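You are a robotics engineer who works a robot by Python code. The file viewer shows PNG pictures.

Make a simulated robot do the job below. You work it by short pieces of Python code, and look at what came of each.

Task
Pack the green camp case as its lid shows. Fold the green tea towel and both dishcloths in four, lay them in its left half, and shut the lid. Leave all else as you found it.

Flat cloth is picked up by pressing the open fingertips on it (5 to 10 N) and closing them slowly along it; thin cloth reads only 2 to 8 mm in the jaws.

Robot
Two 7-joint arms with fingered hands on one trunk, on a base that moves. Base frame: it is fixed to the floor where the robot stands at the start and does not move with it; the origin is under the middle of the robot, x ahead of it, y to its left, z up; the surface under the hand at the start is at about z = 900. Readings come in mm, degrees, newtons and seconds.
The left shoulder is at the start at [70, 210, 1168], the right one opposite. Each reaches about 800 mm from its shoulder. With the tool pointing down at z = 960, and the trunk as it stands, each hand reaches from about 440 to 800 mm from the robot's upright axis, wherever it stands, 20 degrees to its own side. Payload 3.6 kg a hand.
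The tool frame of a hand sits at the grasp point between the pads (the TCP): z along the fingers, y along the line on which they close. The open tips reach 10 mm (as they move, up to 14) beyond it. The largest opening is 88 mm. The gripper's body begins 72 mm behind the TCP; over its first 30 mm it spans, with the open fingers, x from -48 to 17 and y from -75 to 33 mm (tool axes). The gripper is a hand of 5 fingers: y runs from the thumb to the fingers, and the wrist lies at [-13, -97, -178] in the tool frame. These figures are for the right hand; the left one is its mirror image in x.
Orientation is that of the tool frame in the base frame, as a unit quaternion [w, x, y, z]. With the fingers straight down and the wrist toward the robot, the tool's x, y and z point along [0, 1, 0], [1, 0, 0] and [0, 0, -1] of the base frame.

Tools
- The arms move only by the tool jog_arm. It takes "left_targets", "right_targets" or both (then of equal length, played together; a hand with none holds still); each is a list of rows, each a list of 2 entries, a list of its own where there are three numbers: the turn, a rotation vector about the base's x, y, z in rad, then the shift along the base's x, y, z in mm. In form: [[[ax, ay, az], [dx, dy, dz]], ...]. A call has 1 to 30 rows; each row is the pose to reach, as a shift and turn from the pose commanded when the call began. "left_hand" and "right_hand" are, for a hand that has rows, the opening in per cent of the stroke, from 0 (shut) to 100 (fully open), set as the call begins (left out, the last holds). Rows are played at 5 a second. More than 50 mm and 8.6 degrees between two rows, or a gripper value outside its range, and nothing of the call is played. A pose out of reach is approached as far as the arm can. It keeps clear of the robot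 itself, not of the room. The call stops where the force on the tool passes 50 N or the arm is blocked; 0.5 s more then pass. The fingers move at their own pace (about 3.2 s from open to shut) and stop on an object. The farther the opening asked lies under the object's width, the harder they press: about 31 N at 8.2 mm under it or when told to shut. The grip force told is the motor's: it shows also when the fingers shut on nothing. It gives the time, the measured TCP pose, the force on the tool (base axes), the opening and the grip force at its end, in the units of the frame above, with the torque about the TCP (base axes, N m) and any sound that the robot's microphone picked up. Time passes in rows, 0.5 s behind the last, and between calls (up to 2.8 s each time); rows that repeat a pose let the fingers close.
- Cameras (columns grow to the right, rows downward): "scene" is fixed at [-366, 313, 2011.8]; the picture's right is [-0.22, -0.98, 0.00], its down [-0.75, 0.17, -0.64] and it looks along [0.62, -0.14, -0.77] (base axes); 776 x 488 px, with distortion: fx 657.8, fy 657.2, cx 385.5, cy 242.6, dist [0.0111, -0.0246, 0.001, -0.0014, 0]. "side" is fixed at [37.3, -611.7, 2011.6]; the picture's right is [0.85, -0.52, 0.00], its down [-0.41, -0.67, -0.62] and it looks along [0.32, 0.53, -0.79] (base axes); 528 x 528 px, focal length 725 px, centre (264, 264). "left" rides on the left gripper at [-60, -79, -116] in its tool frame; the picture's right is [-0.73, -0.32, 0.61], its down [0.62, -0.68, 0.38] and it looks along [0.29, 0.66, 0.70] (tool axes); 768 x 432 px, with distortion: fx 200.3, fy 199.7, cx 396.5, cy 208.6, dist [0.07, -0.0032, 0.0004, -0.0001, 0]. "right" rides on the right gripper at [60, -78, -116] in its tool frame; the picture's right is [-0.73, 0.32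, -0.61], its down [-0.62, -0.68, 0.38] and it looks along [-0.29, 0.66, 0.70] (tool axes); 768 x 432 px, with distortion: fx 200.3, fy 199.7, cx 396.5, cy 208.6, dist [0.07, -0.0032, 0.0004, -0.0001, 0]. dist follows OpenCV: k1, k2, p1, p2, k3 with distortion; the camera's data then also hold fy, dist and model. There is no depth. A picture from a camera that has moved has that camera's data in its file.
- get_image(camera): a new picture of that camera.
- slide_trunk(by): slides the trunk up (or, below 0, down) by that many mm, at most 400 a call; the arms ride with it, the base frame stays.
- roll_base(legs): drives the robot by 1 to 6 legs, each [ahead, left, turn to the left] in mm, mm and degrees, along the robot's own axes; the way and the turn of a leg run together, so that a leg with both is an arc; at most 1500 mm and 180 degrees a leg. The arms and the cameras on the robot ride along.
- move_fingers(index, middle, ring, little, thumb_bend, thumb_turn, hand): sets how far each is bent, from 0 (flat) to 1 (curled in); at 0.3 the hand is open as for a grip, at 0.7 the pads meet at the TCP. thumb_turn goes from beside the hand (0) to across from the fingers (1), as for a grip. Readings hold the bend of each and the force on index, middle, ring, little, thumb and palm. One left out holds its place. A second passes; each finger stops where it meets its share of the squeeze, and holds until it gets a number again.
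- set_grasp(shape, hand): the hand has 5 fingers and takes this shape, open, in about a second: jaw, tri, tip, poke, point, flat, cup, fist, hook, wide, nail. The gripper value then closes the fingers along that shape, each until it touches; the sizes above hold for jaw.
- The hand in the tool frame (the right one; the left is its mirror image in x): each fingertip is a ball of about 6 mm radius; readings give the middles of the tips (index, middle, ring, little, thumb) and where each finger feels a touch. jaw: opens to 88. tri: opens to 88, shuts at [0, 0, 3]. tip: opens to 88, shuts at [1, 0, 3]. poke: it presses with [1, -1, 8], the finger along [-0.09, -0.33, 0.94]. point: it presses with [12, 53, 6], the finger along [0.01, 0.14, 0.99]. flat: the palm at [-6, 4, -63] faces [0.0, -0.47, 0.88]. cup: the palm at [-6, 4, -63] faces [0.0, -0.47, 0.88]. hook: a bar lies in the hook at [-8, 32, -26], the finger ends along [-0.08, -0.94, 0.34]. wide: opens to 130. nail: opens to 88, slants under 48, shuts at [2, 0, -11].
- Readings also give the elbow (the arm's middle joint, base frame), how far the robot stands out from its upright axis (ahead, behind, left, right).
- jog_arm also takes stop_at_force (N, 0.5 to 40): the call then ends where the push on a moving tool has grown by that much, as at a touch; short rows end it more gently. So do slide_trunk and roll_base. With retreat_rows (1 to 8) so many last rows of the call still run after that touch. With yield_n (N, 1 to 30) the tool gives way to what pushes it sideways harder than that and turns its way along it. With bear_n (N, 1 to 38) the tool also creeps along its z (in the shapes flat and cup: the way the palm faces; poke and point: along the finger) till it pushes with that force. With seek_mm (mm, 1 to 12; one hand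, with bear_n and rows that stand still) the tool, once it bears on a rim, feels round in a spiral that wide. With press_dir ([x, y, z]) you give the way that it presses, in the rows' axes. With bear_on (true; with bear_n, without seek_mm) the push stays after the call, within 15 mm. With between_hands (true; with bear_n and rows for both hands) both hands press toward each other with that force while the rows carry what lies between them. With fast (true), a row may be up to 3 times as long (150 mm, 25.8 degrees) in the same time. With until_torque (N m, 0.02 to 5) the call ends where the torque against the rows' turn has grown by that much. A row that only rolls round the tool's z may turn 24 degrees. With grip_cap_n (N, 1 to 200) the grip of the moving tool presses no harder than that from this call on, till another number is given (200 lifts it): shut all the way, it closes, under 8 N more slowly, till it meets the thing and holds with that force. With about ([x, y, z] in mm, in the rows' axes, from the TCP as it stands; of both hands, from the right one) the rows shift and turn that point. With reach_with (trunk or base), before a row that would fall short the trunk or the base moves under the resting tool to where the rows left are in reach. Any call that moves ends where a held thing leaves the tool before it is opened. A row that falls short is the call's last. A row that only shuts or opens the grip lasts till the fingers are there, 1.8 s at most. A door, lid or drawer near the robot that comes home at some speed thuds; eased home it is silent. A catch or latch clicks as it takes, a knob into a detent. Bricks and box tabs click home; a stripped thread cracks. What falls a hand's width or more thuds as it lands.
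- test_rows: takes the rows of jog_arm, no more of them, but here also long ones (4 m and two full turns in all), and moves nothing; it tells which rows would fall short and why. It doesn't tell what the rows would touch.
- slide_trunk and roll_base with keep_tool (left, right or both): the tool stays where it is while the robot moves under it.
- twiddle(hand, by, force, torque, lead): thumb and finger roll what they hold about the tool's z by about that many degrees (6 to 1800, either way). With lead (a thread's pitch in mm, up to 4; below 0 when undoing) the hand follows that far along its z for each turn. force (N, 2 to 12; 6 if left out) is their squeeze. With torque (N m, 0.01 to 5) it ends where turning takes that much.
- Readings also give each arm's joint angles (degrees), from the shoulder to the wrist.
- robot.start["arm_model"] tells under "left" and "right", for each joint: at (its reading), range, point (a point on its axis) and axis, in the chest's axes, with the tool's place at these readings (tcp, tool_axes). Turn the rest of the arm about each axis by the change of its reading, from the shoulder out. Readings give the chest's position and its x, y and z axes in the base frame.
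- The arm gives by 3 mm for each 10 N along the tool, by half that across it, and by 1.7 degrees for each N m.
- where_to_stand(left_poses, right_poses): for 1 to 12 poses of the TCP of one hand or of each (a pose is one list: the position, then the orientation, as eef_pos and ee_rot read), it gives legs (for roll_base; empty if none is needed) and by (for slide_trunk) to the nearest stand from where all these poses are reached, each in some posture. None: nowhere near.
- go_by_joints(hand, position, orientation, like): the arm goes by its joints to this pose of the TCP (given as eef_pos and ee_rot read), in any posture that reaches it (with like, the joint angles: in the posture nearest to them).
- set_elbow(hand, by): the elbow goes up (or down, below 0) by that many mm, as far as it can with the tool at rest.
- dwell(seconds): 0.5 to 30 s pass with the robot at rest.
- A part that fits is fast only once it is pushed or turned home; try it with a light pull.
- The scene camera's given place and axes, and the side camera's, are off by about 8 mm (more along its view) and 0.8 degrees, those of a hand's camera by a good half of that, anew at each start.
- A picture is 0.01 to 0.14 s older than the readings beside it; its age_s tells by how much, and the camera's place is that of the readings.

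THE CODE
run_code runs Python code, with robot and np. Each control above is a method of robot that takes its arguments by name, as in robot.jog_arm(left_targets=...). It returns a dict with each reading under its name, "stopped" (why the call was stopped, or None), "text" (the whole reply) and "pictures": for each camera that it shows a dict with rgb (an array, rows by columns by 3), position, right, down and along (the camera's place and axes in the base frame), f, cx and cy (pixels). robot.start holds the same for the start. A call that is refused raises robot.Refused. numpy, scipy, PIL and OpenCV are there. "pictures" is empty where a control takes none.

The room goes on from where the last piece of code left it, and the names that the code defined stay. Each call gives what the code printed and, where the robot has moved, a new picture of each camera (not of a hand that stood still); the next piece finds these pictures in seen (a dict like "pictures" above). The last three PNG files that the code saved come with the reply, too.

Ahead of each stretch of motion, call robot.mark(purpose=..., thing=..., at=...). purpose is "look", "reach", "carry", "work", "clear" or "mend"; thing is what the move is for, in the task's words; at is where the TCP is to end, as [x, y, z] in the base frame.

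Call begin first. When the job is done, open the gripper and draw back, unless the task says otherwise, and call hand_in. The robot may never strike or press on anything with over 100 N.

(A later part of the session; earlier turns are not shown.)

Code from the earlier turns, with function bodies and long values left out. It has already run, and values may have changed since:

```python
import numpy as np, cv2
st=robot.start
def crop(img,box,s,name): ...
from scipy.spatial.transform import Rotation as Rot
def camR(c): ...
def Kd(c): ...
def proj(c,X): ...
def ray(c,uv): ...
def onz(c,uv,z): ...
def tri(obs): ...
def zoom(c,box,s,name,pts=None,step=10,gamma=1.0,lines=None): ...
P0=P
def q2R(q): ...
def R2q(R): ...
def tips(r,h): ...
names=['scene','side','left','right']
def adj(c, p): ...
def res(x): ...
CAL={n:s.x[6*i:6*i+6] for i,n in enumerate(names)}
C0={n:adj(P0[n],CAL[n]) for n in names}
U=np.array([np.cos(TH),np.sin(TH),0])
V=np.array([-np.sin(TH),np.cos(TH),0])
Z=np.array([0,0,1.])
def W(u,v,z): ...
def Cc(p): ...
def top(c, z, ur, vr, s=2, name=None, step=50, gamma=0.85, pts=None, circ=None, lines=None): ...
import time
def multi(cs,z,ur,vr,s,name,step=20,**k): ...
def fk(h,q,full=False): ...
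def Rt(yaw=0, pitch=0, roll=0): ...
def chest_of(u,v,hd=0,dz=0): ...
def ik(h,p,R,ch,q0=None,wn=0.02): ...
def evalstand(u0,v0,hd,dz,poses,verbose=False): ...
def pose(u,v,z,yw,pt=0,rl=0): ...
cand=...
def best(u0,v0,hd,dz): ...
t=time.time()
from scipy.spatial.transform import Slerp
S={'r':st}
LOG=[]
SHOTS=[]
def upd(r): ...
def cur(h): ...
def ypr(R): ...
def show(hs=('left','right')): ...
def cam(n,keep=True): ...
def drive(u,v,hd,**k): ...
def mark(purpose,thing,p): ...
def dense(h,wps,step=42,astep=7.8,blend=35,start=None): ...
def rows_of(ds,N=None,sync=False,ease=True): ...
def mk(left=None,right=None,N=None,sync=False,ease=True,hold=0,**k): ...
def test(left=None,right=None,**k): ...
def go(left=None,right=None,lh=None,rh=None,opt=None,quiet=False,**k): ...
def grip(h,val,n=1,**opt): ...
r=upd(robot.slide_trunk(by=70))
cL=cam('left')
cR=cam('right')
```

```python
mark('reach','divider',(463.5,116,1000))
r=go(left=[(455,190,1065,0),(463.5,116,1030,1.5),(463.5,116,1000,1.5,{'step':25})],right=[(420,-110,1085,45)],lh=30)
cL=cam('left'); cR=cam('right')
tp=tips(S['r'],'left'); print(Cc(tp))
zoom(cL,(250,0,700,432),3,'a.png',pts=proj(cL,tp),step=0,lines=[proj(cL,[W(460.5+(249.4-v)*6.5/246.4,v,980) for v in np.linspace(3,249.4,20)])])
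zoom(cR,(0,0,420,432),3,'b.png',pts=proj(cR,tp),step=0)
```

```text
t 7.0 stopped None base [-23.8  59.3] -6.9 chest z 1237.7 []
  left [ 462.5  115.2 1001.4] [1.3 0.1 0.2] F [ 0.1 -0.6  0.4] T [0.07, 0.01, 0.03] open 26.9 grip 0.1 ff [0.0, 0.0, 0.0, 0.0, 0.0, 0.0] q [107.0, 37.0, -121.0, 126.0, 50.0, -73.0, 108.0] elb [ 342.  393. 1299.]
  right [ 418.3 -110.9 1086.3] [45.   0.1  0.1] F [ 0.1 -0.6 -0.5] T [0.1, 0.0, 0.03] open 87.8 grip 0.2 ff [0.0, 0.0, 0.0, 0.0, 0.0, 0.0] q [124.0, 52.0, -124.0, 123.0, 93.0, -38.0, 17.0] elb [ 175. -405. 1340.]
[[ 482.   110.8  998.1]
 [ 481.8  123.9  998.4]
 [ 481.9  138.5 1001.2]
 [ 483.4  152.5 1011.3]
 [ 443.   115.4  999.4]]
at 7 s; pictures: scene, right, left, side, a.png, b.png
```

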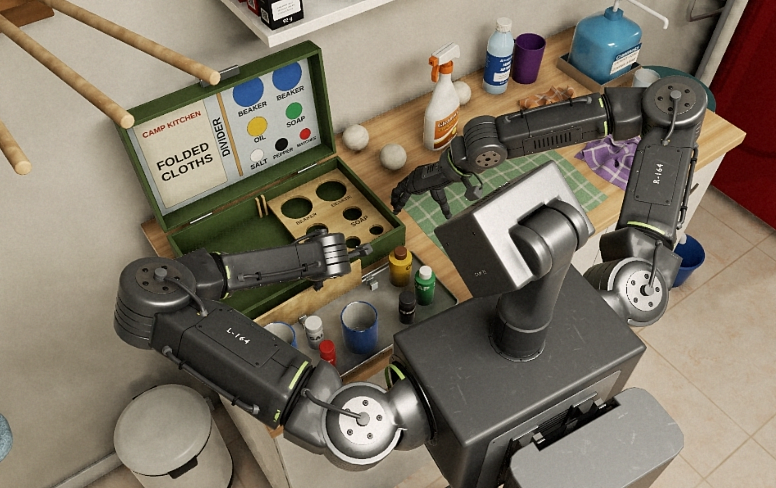

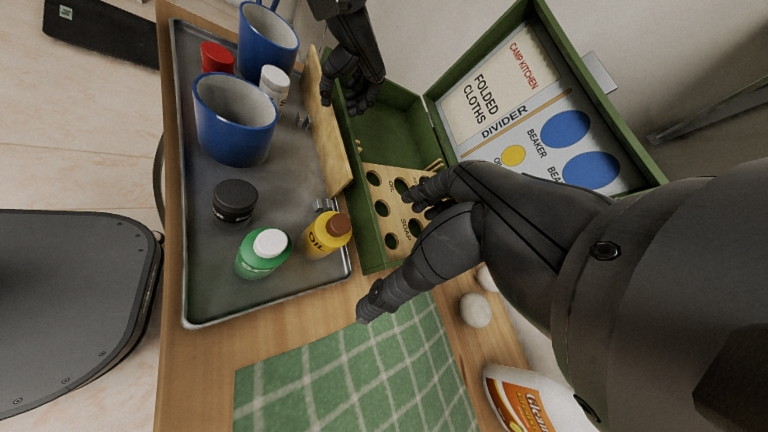

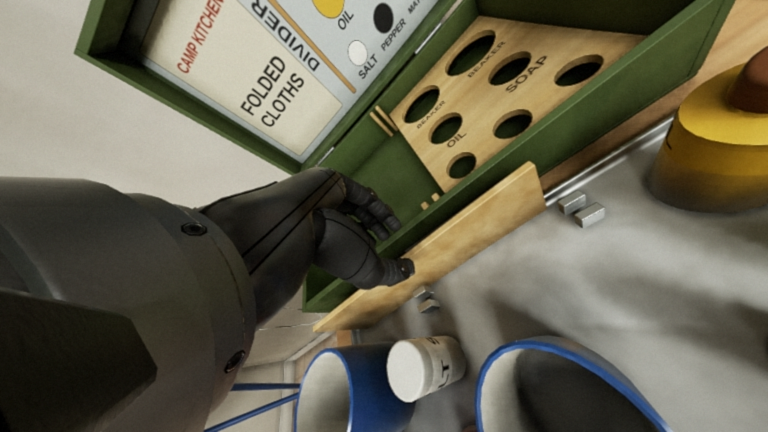

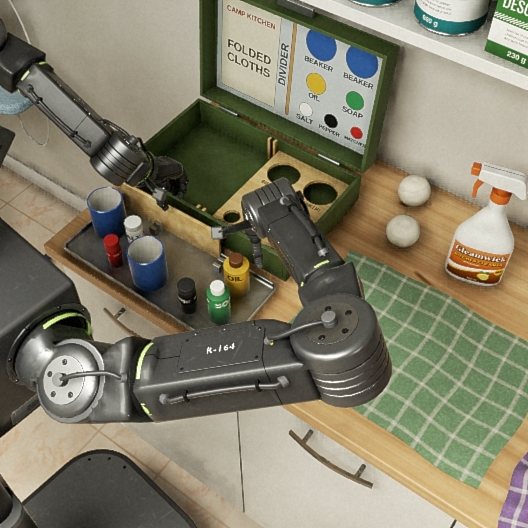

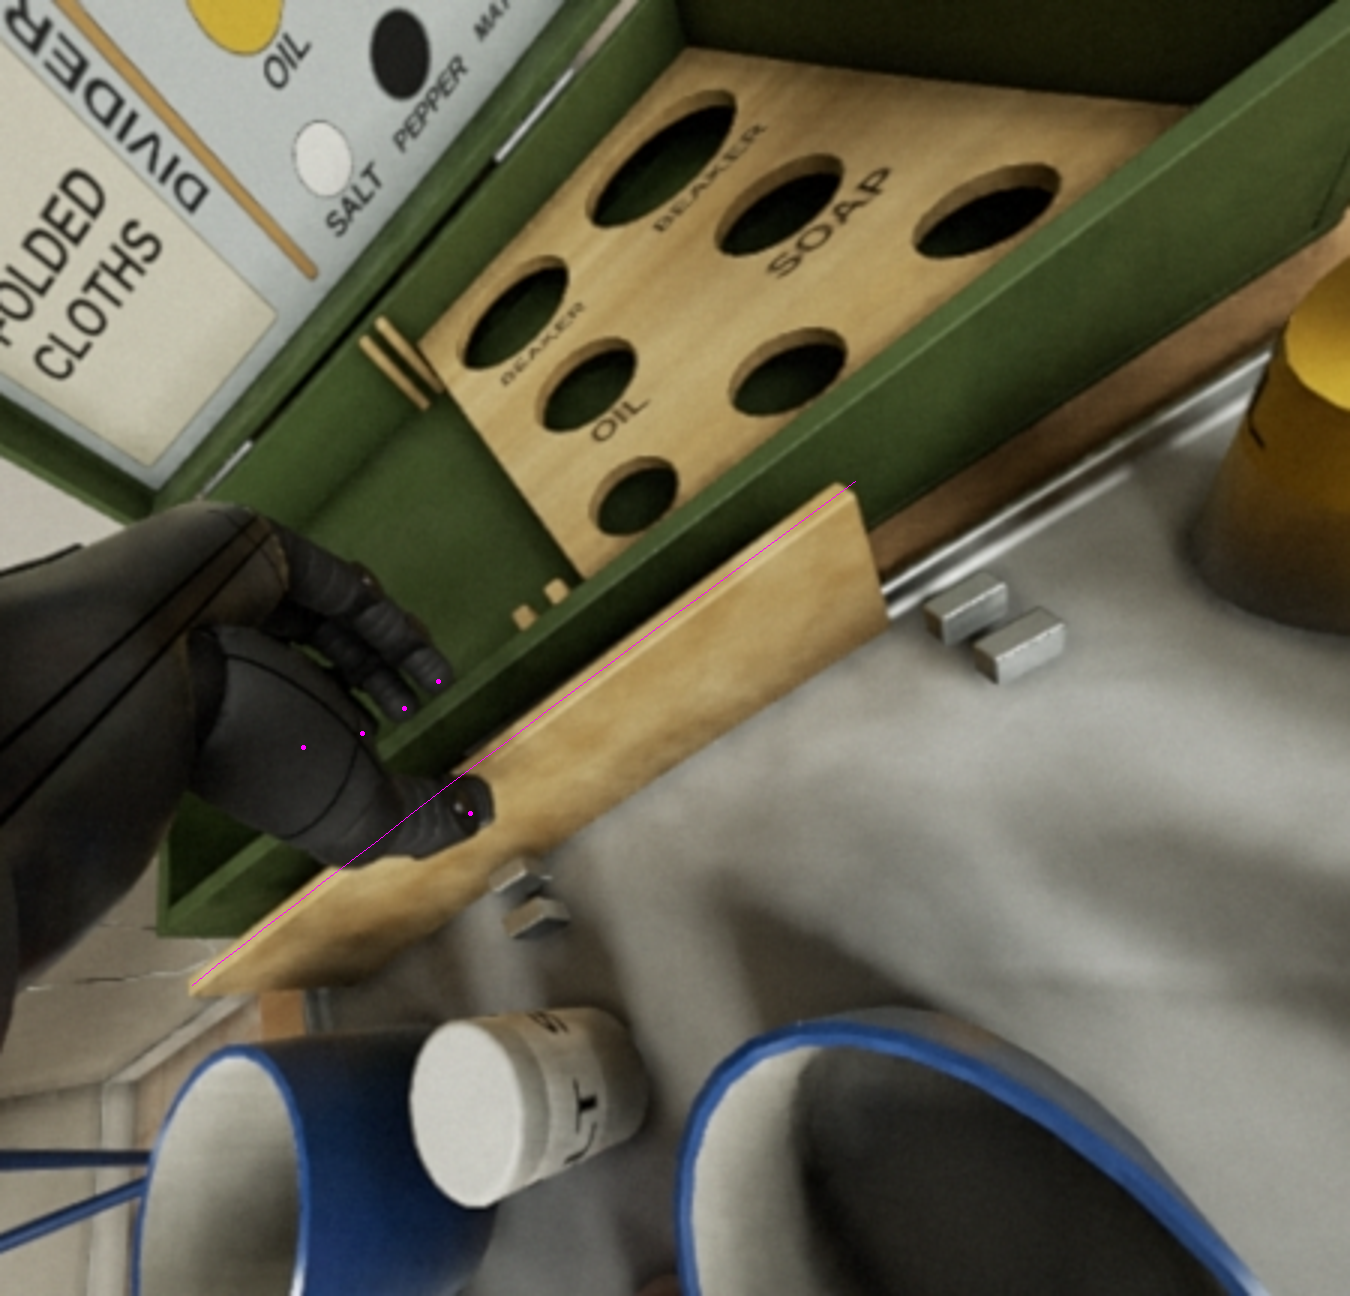

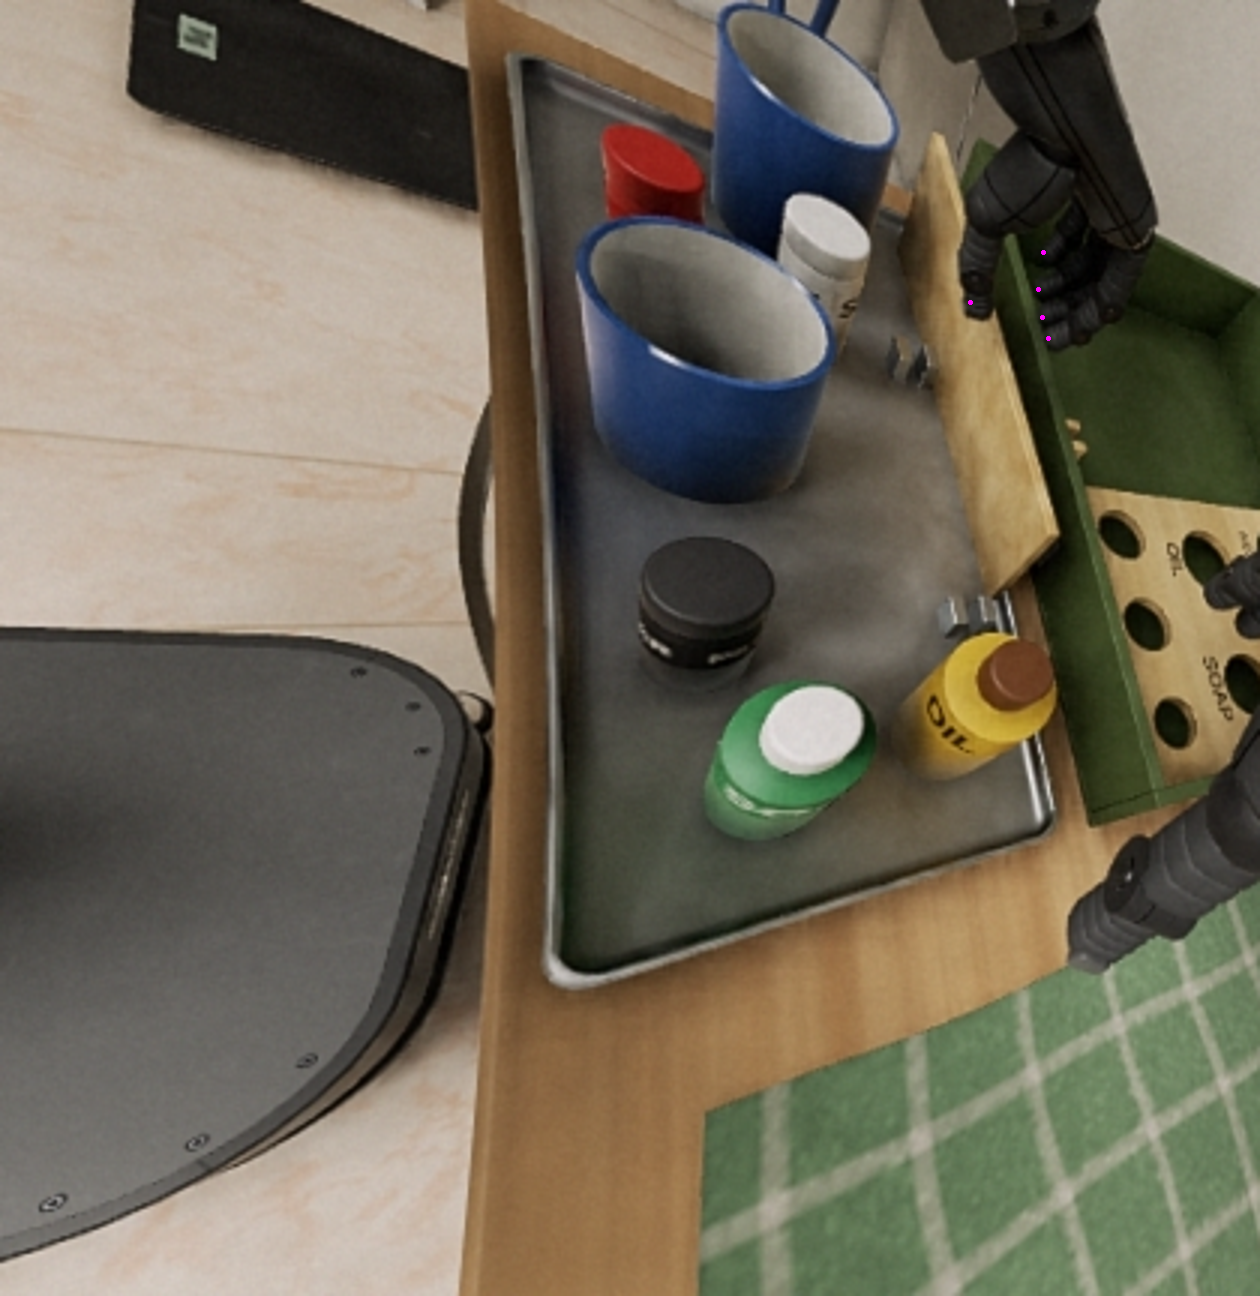

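```python
mark('reach','divider',(463.8,116,966))
r=go(left=[(463.8,116,966,1.5)],step=14,opt=dict(stop_at_force=5))
if not r['stopped']:
    r=grip('left',0,n=2,grip_cap_n=22)
    print(Cc(tips(S['r'],'left')), S['r']['left_fingertips'])
cL=cam('left'); cR=cam('right')
zoom(cL,(250,0,700,432),3,'a.png',step=0,lines=[proj(cL,[W(460.5+(249.4-v)*6.5/246.4,v,980) for v in np.linspace(3,249.4,20)])])
zoom(cR,(240,0,420,240),5,'b.png',step=0)
```

```text
t 9.2 stopped stopped in row 4 (left hand): the force on the tool changed by as much as was asked; the commanded pose now lies on the row's line, as far along as the tool got base [-23.9  59.4] -6.9 chest z 1237.7 []
  left [462.5 115.5 970.7] [ 1.9 -0.1 -0.1] F [-1.7 -0.3  1.7] T [0.04, -0.01, 0.02] open 26.1 grip 0.1 ff [0.0, 2.3, 0.1, 0.0, 0.0, 0.1] q [102.0, 37.0, -122.0, 124.0, 46.0, -72.0, 110.0] elb [ 348.  388. 1278.]
at 9 s; pictures: scene, left, side, a.png, b.png
```

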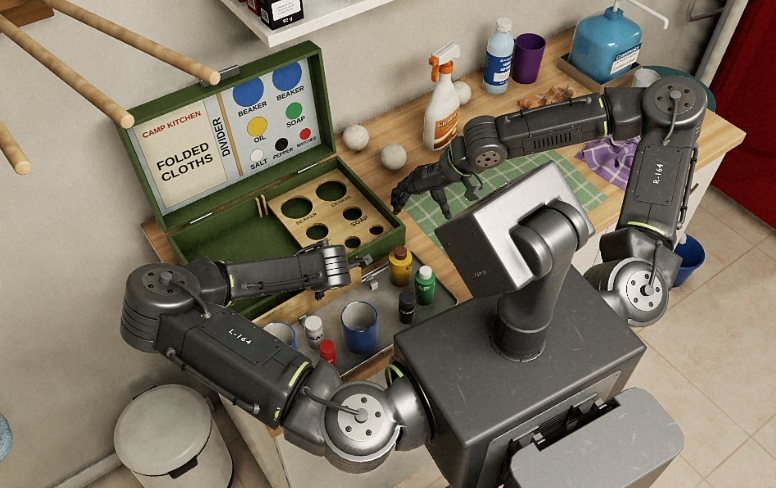

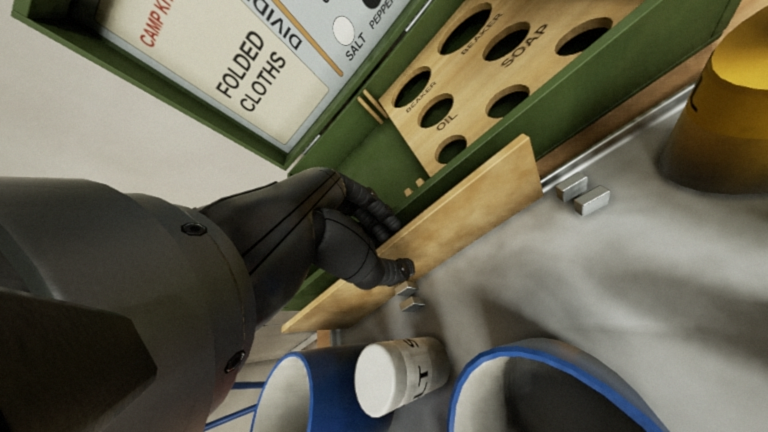

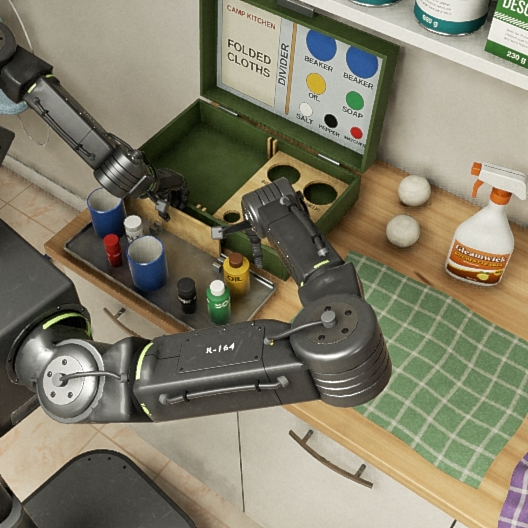

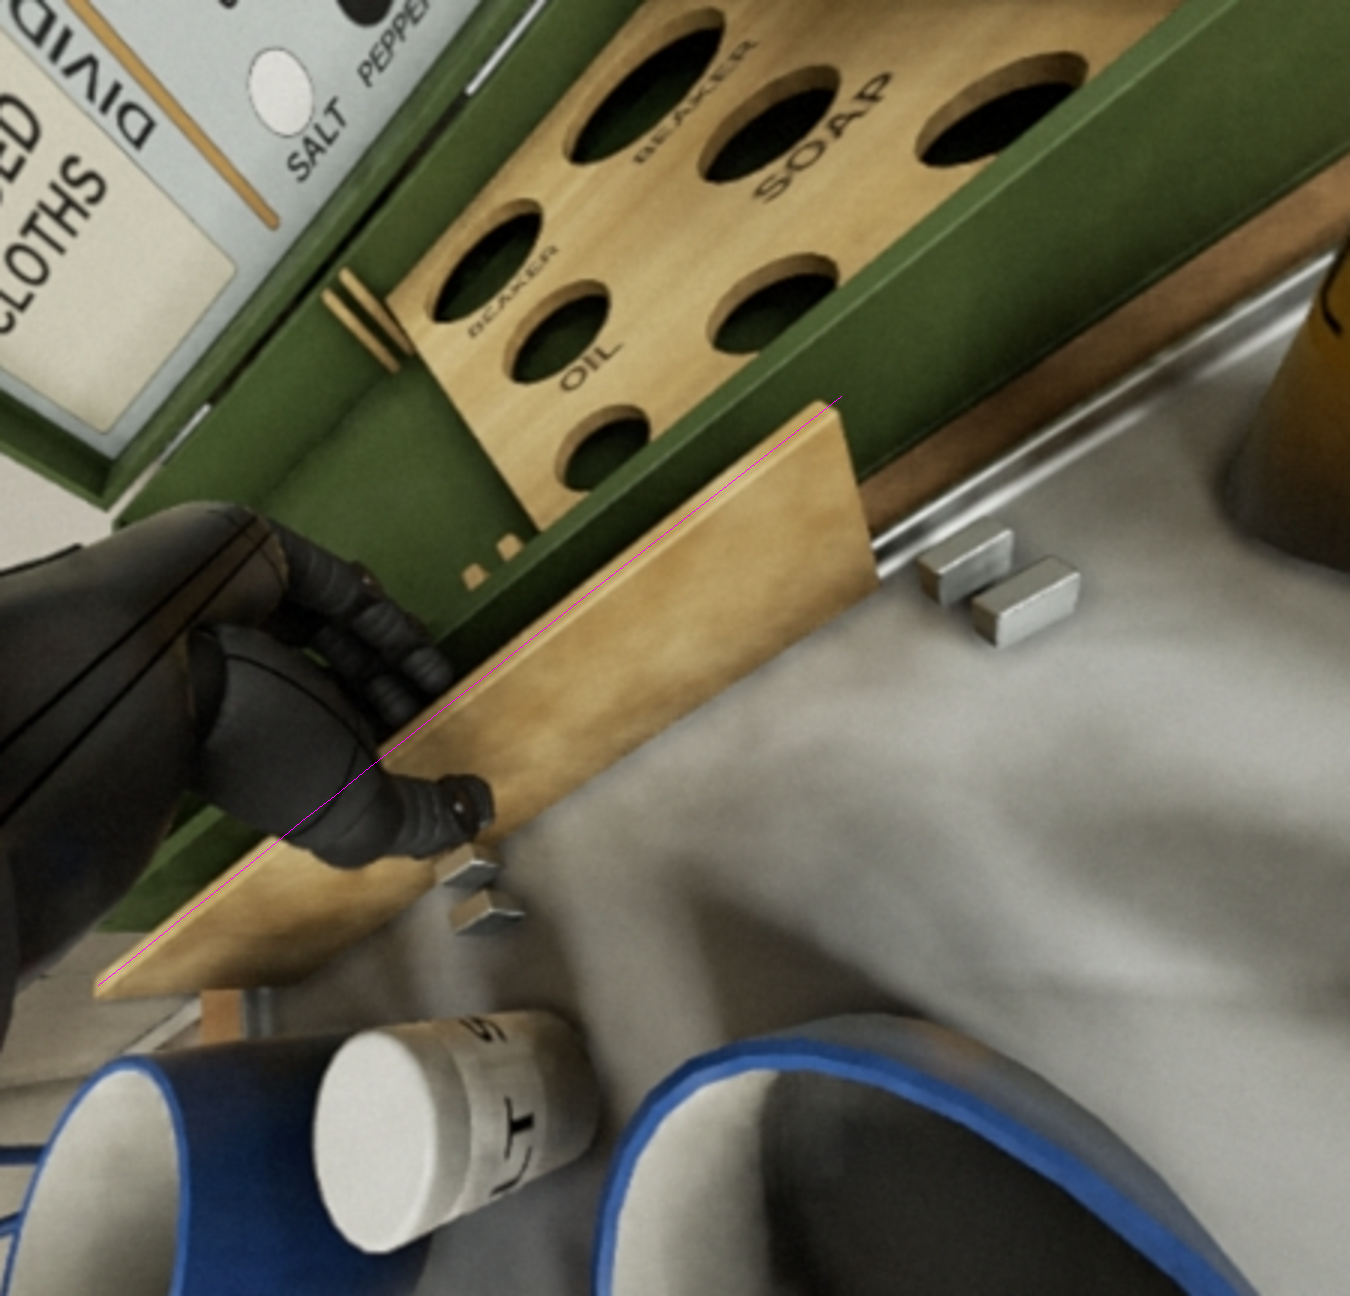

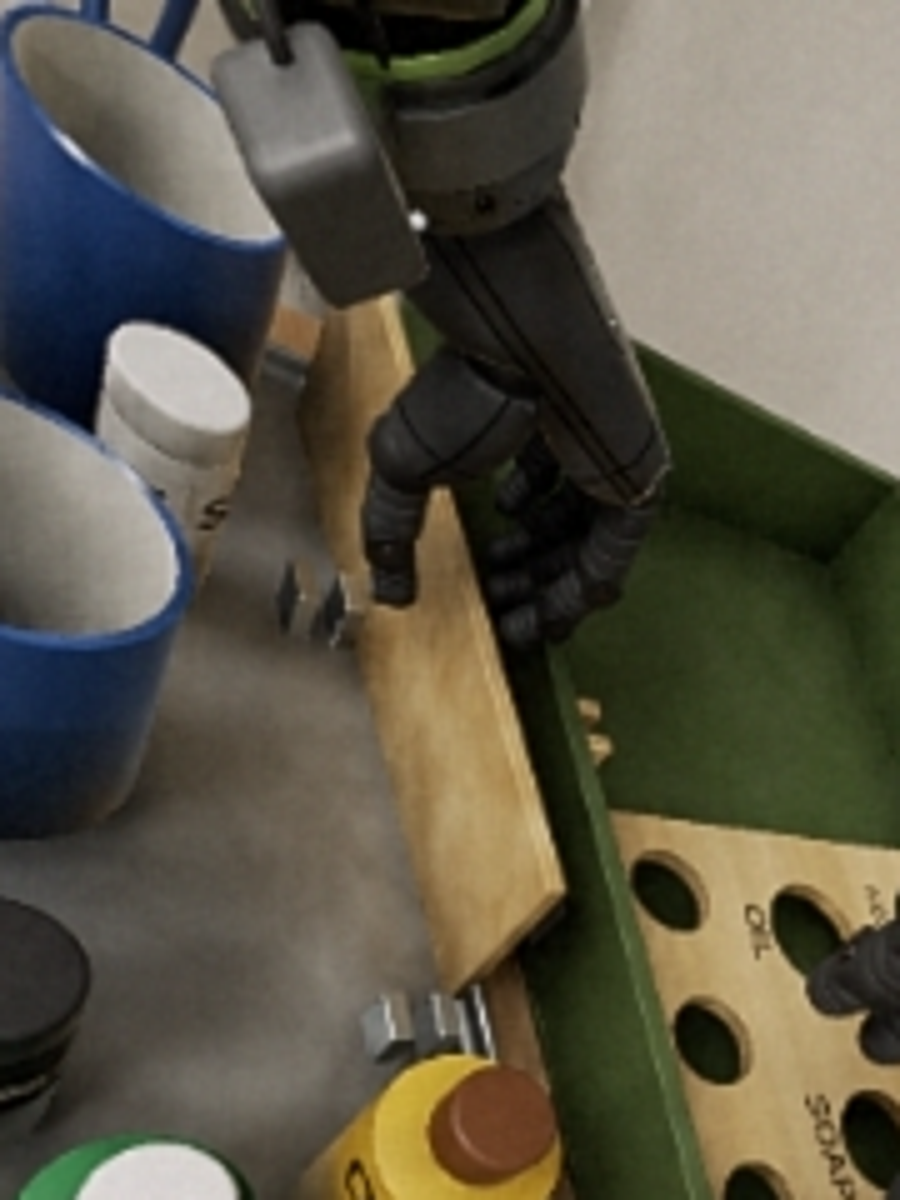

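```python
r=grip('left',0,n=2,grip_cap_n=24)
print(Cc(tips(S['r'],'left')), S['r']['left_fingertips']); print(r['text'][:300])
cL=cam('left'); cR=cam('right')
zoom(cL,(250,0,700,432),3,'a.png',step=0,lines=[proj(cL,[W(460.5+(249.4-v)*6.5/246.4,v,980) for v in np.linspace(3,249.4,20)])])
zoom(cR,(240,0,420,240),5,'b.png',step=0)
```

```text
t 11.1 stopped None base [-23.9  59.4] -6.9 chest z 1237.7 []
  left [462.8 115.9 970.5] [ 1.5 -0.4 -0.1] F [-0.8  0.2 -0.1] T [0.03, -0.0, -0.22] open 0.0 grip 23.9 ff [10.4, 5.1, 5.2, 2.8, 24.7, 0.0] q [102.0, 37.0, -122.0, 124.0, 46.0, -72.0, 109.0] elb [ 347.  389. 1278.]
[[465.7 110.1 966.7]
 [465.2 125.3 967.8]
 [465.  140.3 969.6]
 [465.4 152.4 981.1]
 [452.3 113.7 968.5]] [[-5.8, 2.8, 3.8], [9.4, 2.7, 2.7], [24.4, 2.9, 0.8], [36.4, 3.5, -10.7], [-1.9, -10.5, 2.1]]
time: 11.1
left_eef_pos: [382.7, 284.8, 970.5]
left_ee_rot: [-0.001, 0.544, 0.839, -0.003]
left_force: [-0.8, -0.1, -0.1]
left_mean force: [-0.49, -0.49, 0.64]
left_ft_torque: [0.03, 0.01, -0.22]
left_opening: 0.0
left_gripper_force: 23.9
left_shape: jaw
left_bend: [0.71, 0.71, 0.71, 0.71, 0.67, 1.0
at 11 s; pictures: scene, left, side, a.png, b.png
```

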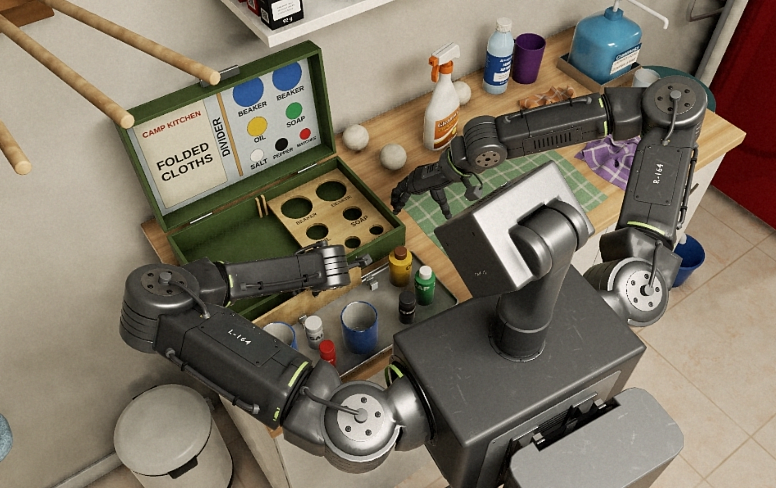

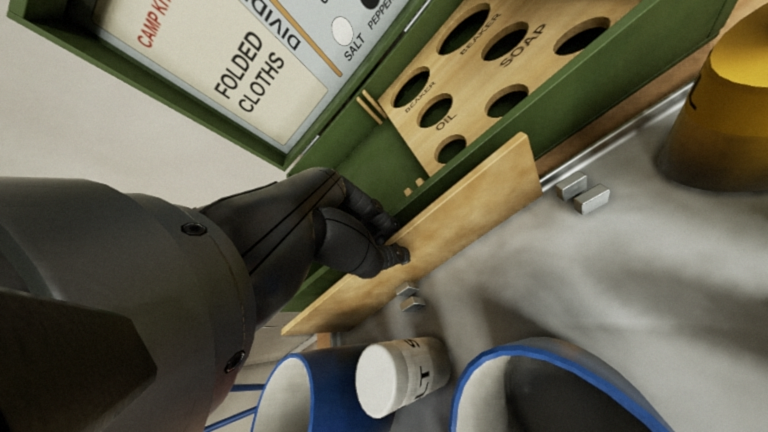

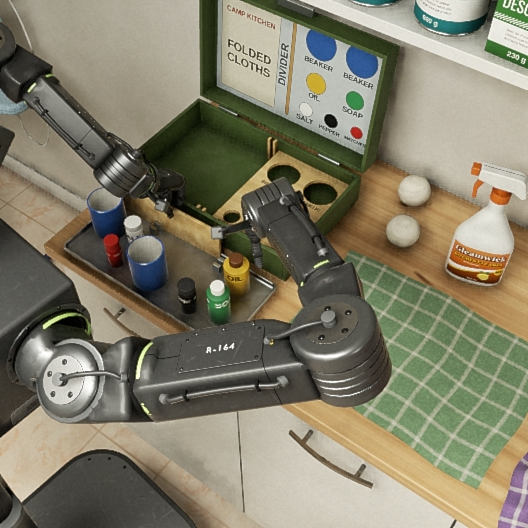

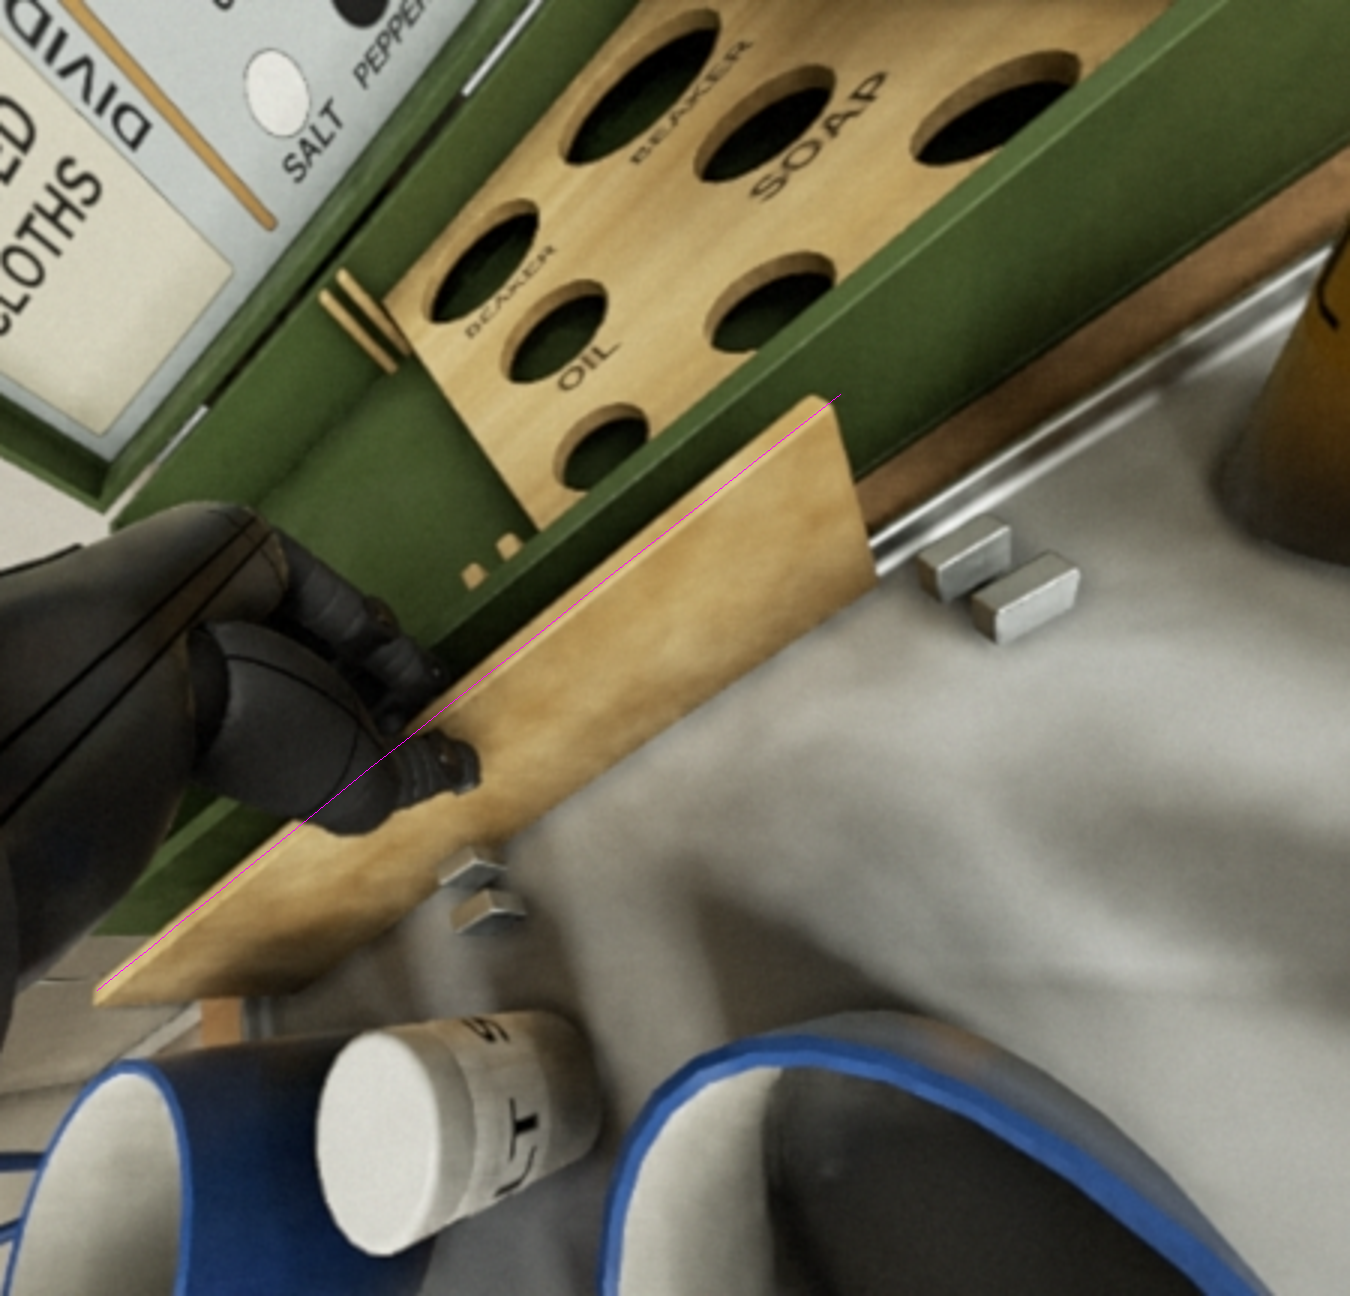

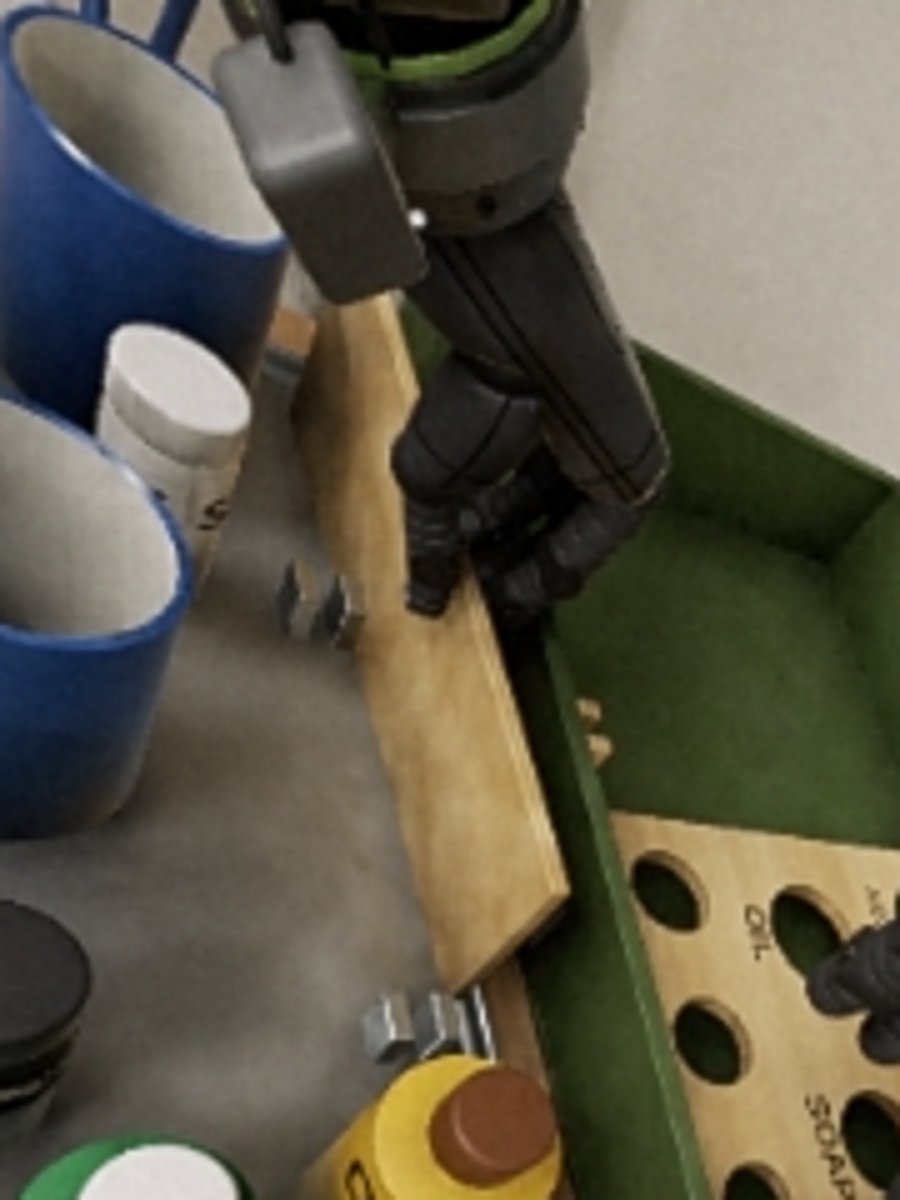

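```python
mark('carry','divider',(618,78.5,975))
r=go(left=[(464,116,1000,1.5,{'step':14}),(465,116,1078,1.5,{'step':32})])
print(S['r']['left_fingertips'])
cL=cam('left'); cR=cam('right'); cS=cam('scene'); cD=cam('side')
zoom(cL,(250,60,600,400),4,'a.png',step=20)
```

```text
t 13.0 stopped None base [-23.8  59.3] -6.9 chest z 1238.0 []
  left [ 465.4  116.2 1078.3] [1.4 0.3 0. ] F [ 0.   0.  -0.6] T [-0.01, -0.01, -0.03] open 0.0 grip 23.8 ff [15.1, 4.8, 2.7, 0.0, 22.6, 0.0] q [122.0, 38.0, -122.0, 127.0, 65.0, -71.0, 102.0] elb [ 317.  397. 1362.]
[[-5.7, 4.9, 4.3], [9.4, 2.7, 2.7], [23.6, 0.8, 0.4], [34.4, -0.9, -11.5], [-1.7, -7.3, 1.8]]
at 13 s; pictures: scene, left, side, a.png
```

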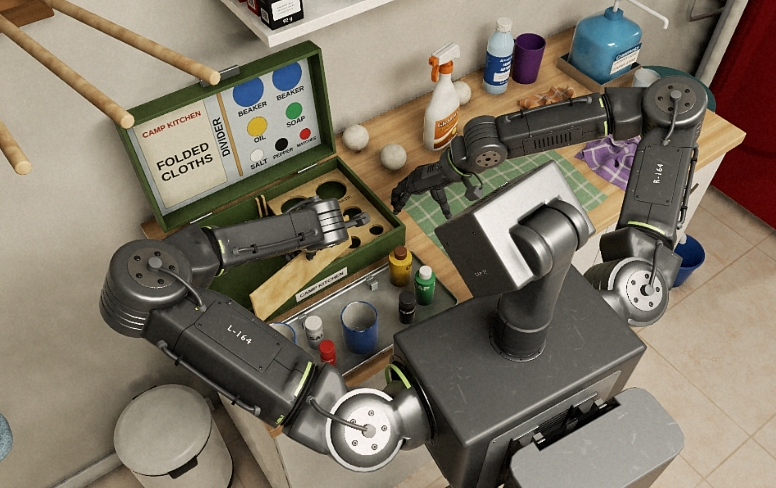

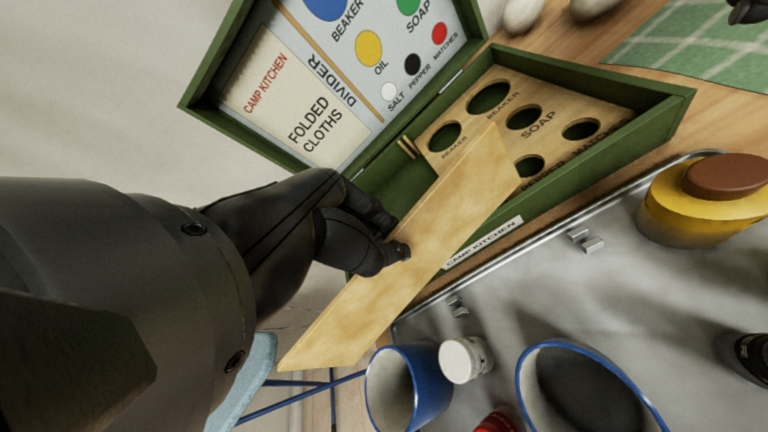

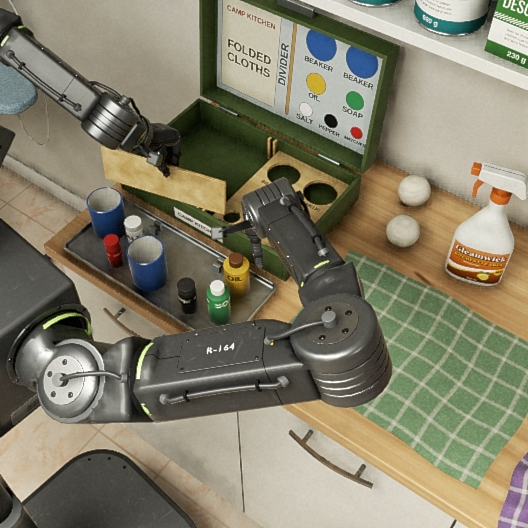

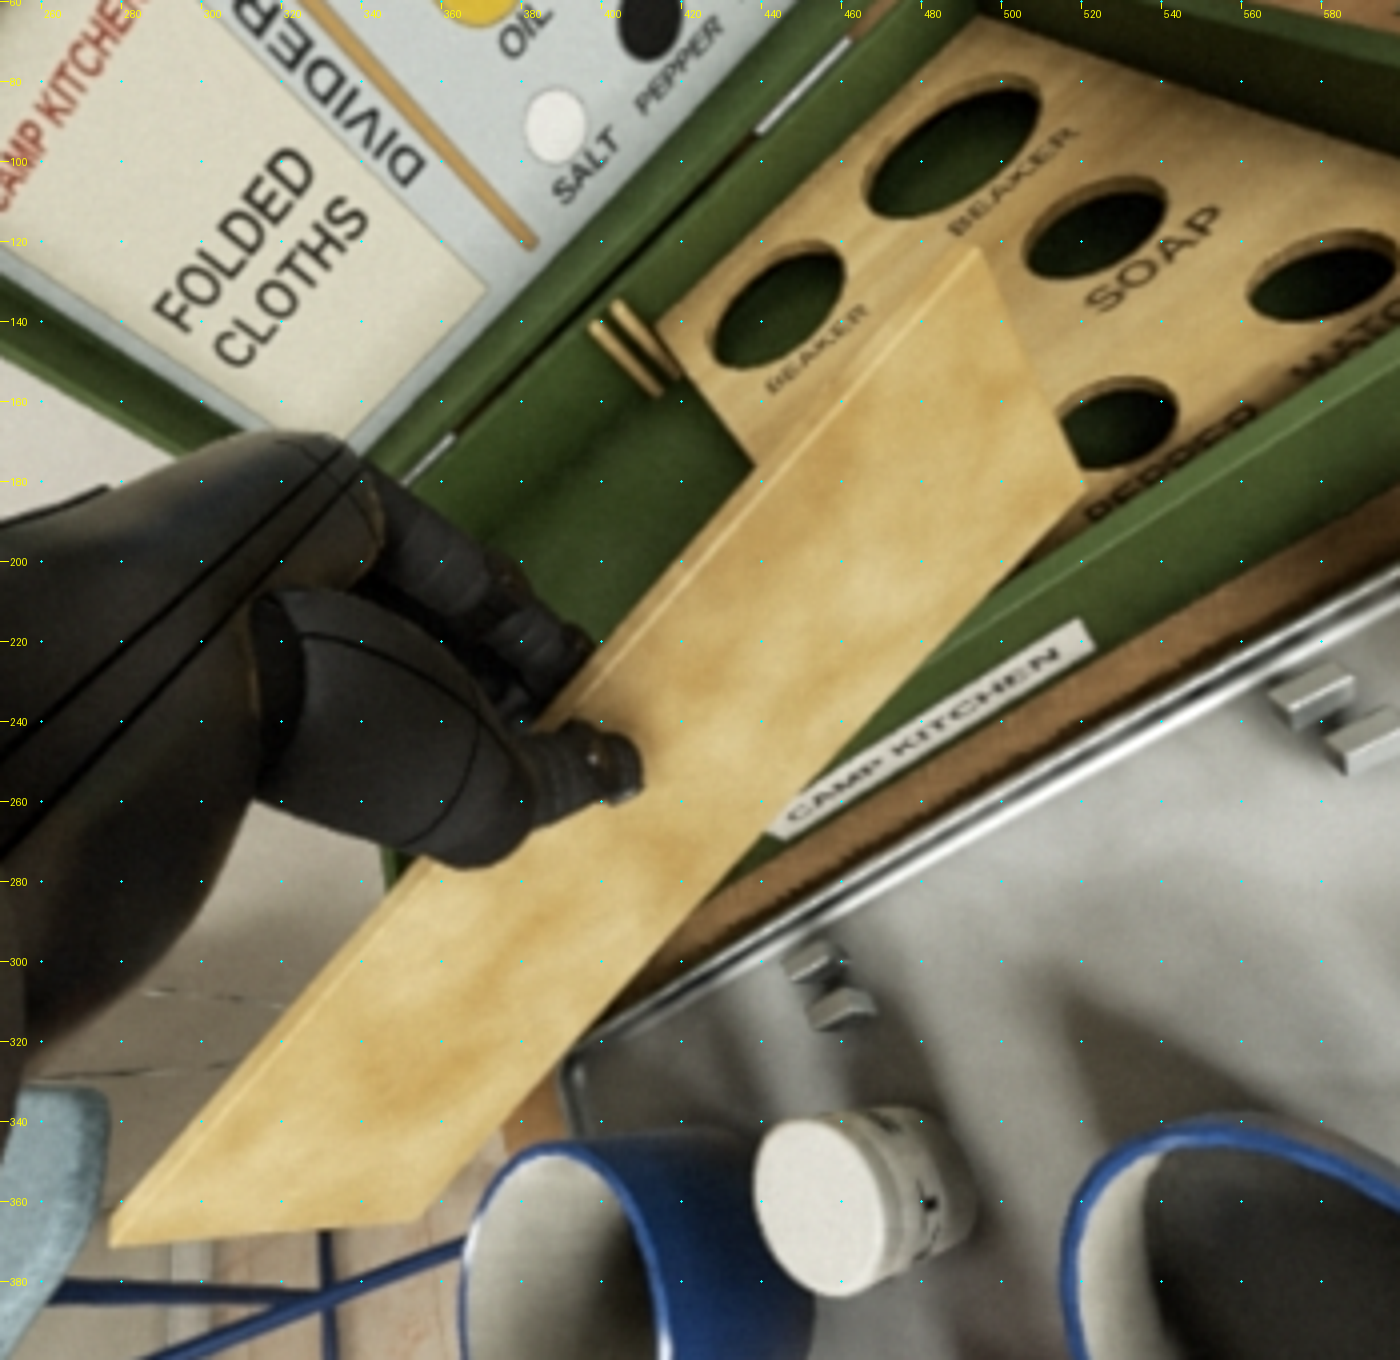

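```python
for n in names: SHOTS.insert(0,(n,P0[n],0.0))
print([(i,n,t) for i,(n,c,t) in enumerate(SHOTS)])
lidp=[tri([(C0['scene'],a),(C0['side'],b)]) for a,b in [((305,133.7),(356,132.5)),((257,126),(316,83.5)),((294.5,110),(354.5,100.5)),((256.5,155),(305.5,109)),((281.3,144),(330.5,120.5))]]
print([(Cc(a),b) for a,b in lidp])
A=np.array([Cc(a) for a,b in lidp]); k=np.polyfit(A[:,2],A[:,0],1); print(k.tolist(),np.degrees(np.arctan(k[0])))
LN=W(1,0,-k[0]); LN/=np.linalg.norm(LN); LP=W(np.polyval(k,1050),0,1050)
def onplane(c,uv,p,n):
    v=ray(c,uv); o=np.array(c['position']); return o+v*(((p-o)@n)/(v@n))[:,None]
def patch(c,X,e1,e2,half,res):
    g=np.arange(-half,half+1e-6,res); a,b=np.meshgrid(g,g)
    Y=X+a.reshape(-1,1)*e1+b.reshape(-1,1)*e2
    Yc=(Y-np.array(c['position']))@camR(c).T
    if (Yc[:,2]<=0).any() or (np.hypot(Yc[:,0],Yc[:,1])>2.3*Yc[:,2]).any(): return None
    uv=proj(c,Y).astype(np.float32); H,Wd=c['rgb'].shape[:2]
    if uv.min()<1 or uv[:,0].max()>Wd-2 or uv[:,1].max()>H-2: return None
    return cv2.remap(c['rgb'],uv[:,0].reshape(a.shape),uv[:,1].reshape(a.shape),cv2.INTER_CUBIC)
LE=np.cross(LN,V); LE*=np.sign(LE[2])
AN=[]
for uv in [(305,133.7),(257,126),(294.5,110),(256.5,155),(281.3,144),(258,139),(295,122),(252,109),(287,94),(258,163),(222,125),(225,148),(195,155),(170,165),(200,163),(172,177),(155,135),(185,120)]:
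    AN.append([onplane(C0['scene'],uv,LP,LN)[0],V,LE,'lid'])
for u,v in [(656,17),(656,-73),(580,17),(583,-73),(543,33.5),(543,-28),(543,-89),(612,17),(612,-73)]:
    if u>570 and u!=612: AN.append([W(u,v,937),V,U,'deck'])
for u,v in [(583,-222),(542,-268),(452,-222),(402,-262),(357,-215),(628,-268),(590,-405),(495,-360),(402,-352),(450,-445),(355,-490),(535,-538),(402,-532)]:
    AN.append([W(u,v,901.5),V,U,'towel'])
def gray(p): 
    g=cv2.GaussianBlur(p.astype(np.float32).mean(2),(0,0),2.0); return g
def match(c,X,e1,e2,ref,half=16,srch=5,res=.5):
    p=patch(c,X,e1,e2,half+srch,res)
    if p is None: return None
    m=cv2.matchTemplate(gray(p),ref,cv2.TM_CCOEFF_NORMED); i,j=np.unravel_index(m.argmax(),m.shape)
    if m[i,j]<.88 or min(i,j)==0 or max(i,j)==m.shape[0]-1: return None
    sub=lambda a,b,c_:.5*(a-c_)/(a-2*b+c_)
    dj=(j+sub(*m[i,j-1:j+2]))*res-srch; di=(i+sub(*m[i-1:i+2,j]))*res-srch
    return proj(c,X+dj*e1+di*e2)[0],m[i,j]
def collect():
    OB=[]
    for ai,(X,e1,e2,kind) in enumerate(AN):
        for rv in ([C0['side'],C0['scene']] if kind=='lid' else [C0['right'],C0['scene']] if kind=='deck' else [adj(SHOTS[7][1],CAL[SHOTS[7][0]])]):
            p=patch(rv,X,e1,e2,21,.5)
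            if p is None: continue
            ref=gray(p)[10:-10,10:-10]; got=[]
            for si,(n,c,t) in enumerate(SHOTS):
                m=match(adj(c,CAL[n]),X,e1,e2,ref)
                if m: got.append((ai,si,m[0]))
            if len(got)>=3: OB+=got; break
    return OB
OB=collect(); print(len(OB),np.bincount([o[1] for o in OB]))
```

```text
[(0, 'right', 0.0), (1, 'left', 0.0), (2, 'side', 0.0), (3, 'scene', 0.0), (4, 'left', 3.3), (5, 'right', 3.3), (6, 'scene', 3.3), (7, 'side', 3.3), (8, 'left', 7.0), (9, 'right', 7.0), (10, 'left', 9.2), (11, 'right', 9.2), (12, 'left', 11.1), (13, 'right', 11.1), (14, 'left', 13.0), (15, 'right', 13.0), (16, 'scene', 13.0), (17, 'side', 13.0)]
[(array([ 811.4,  -81. , 1019.6]), [0.0, 0.0]), (array([ 819.5,   24.9, 1088.2]), [0.2, 0.2]), (array([ 817.1,  -66. , 1090.2]), [0.2, 0.2]), (array([ 812.6,   41.8, 1019.3]), [0.1, 0.1]), (array([ 811.8,  -20. , 1020. ]), [0.0, 0.0])]
[0.09136280651176655, 718.7656126858982] 5.220210758544879
294 [12 18 26 26  7 21 25 28 12 11  9 11  9 11 17 10 19 22]
at 13 s; pictures: none, as the robot has not moved
```

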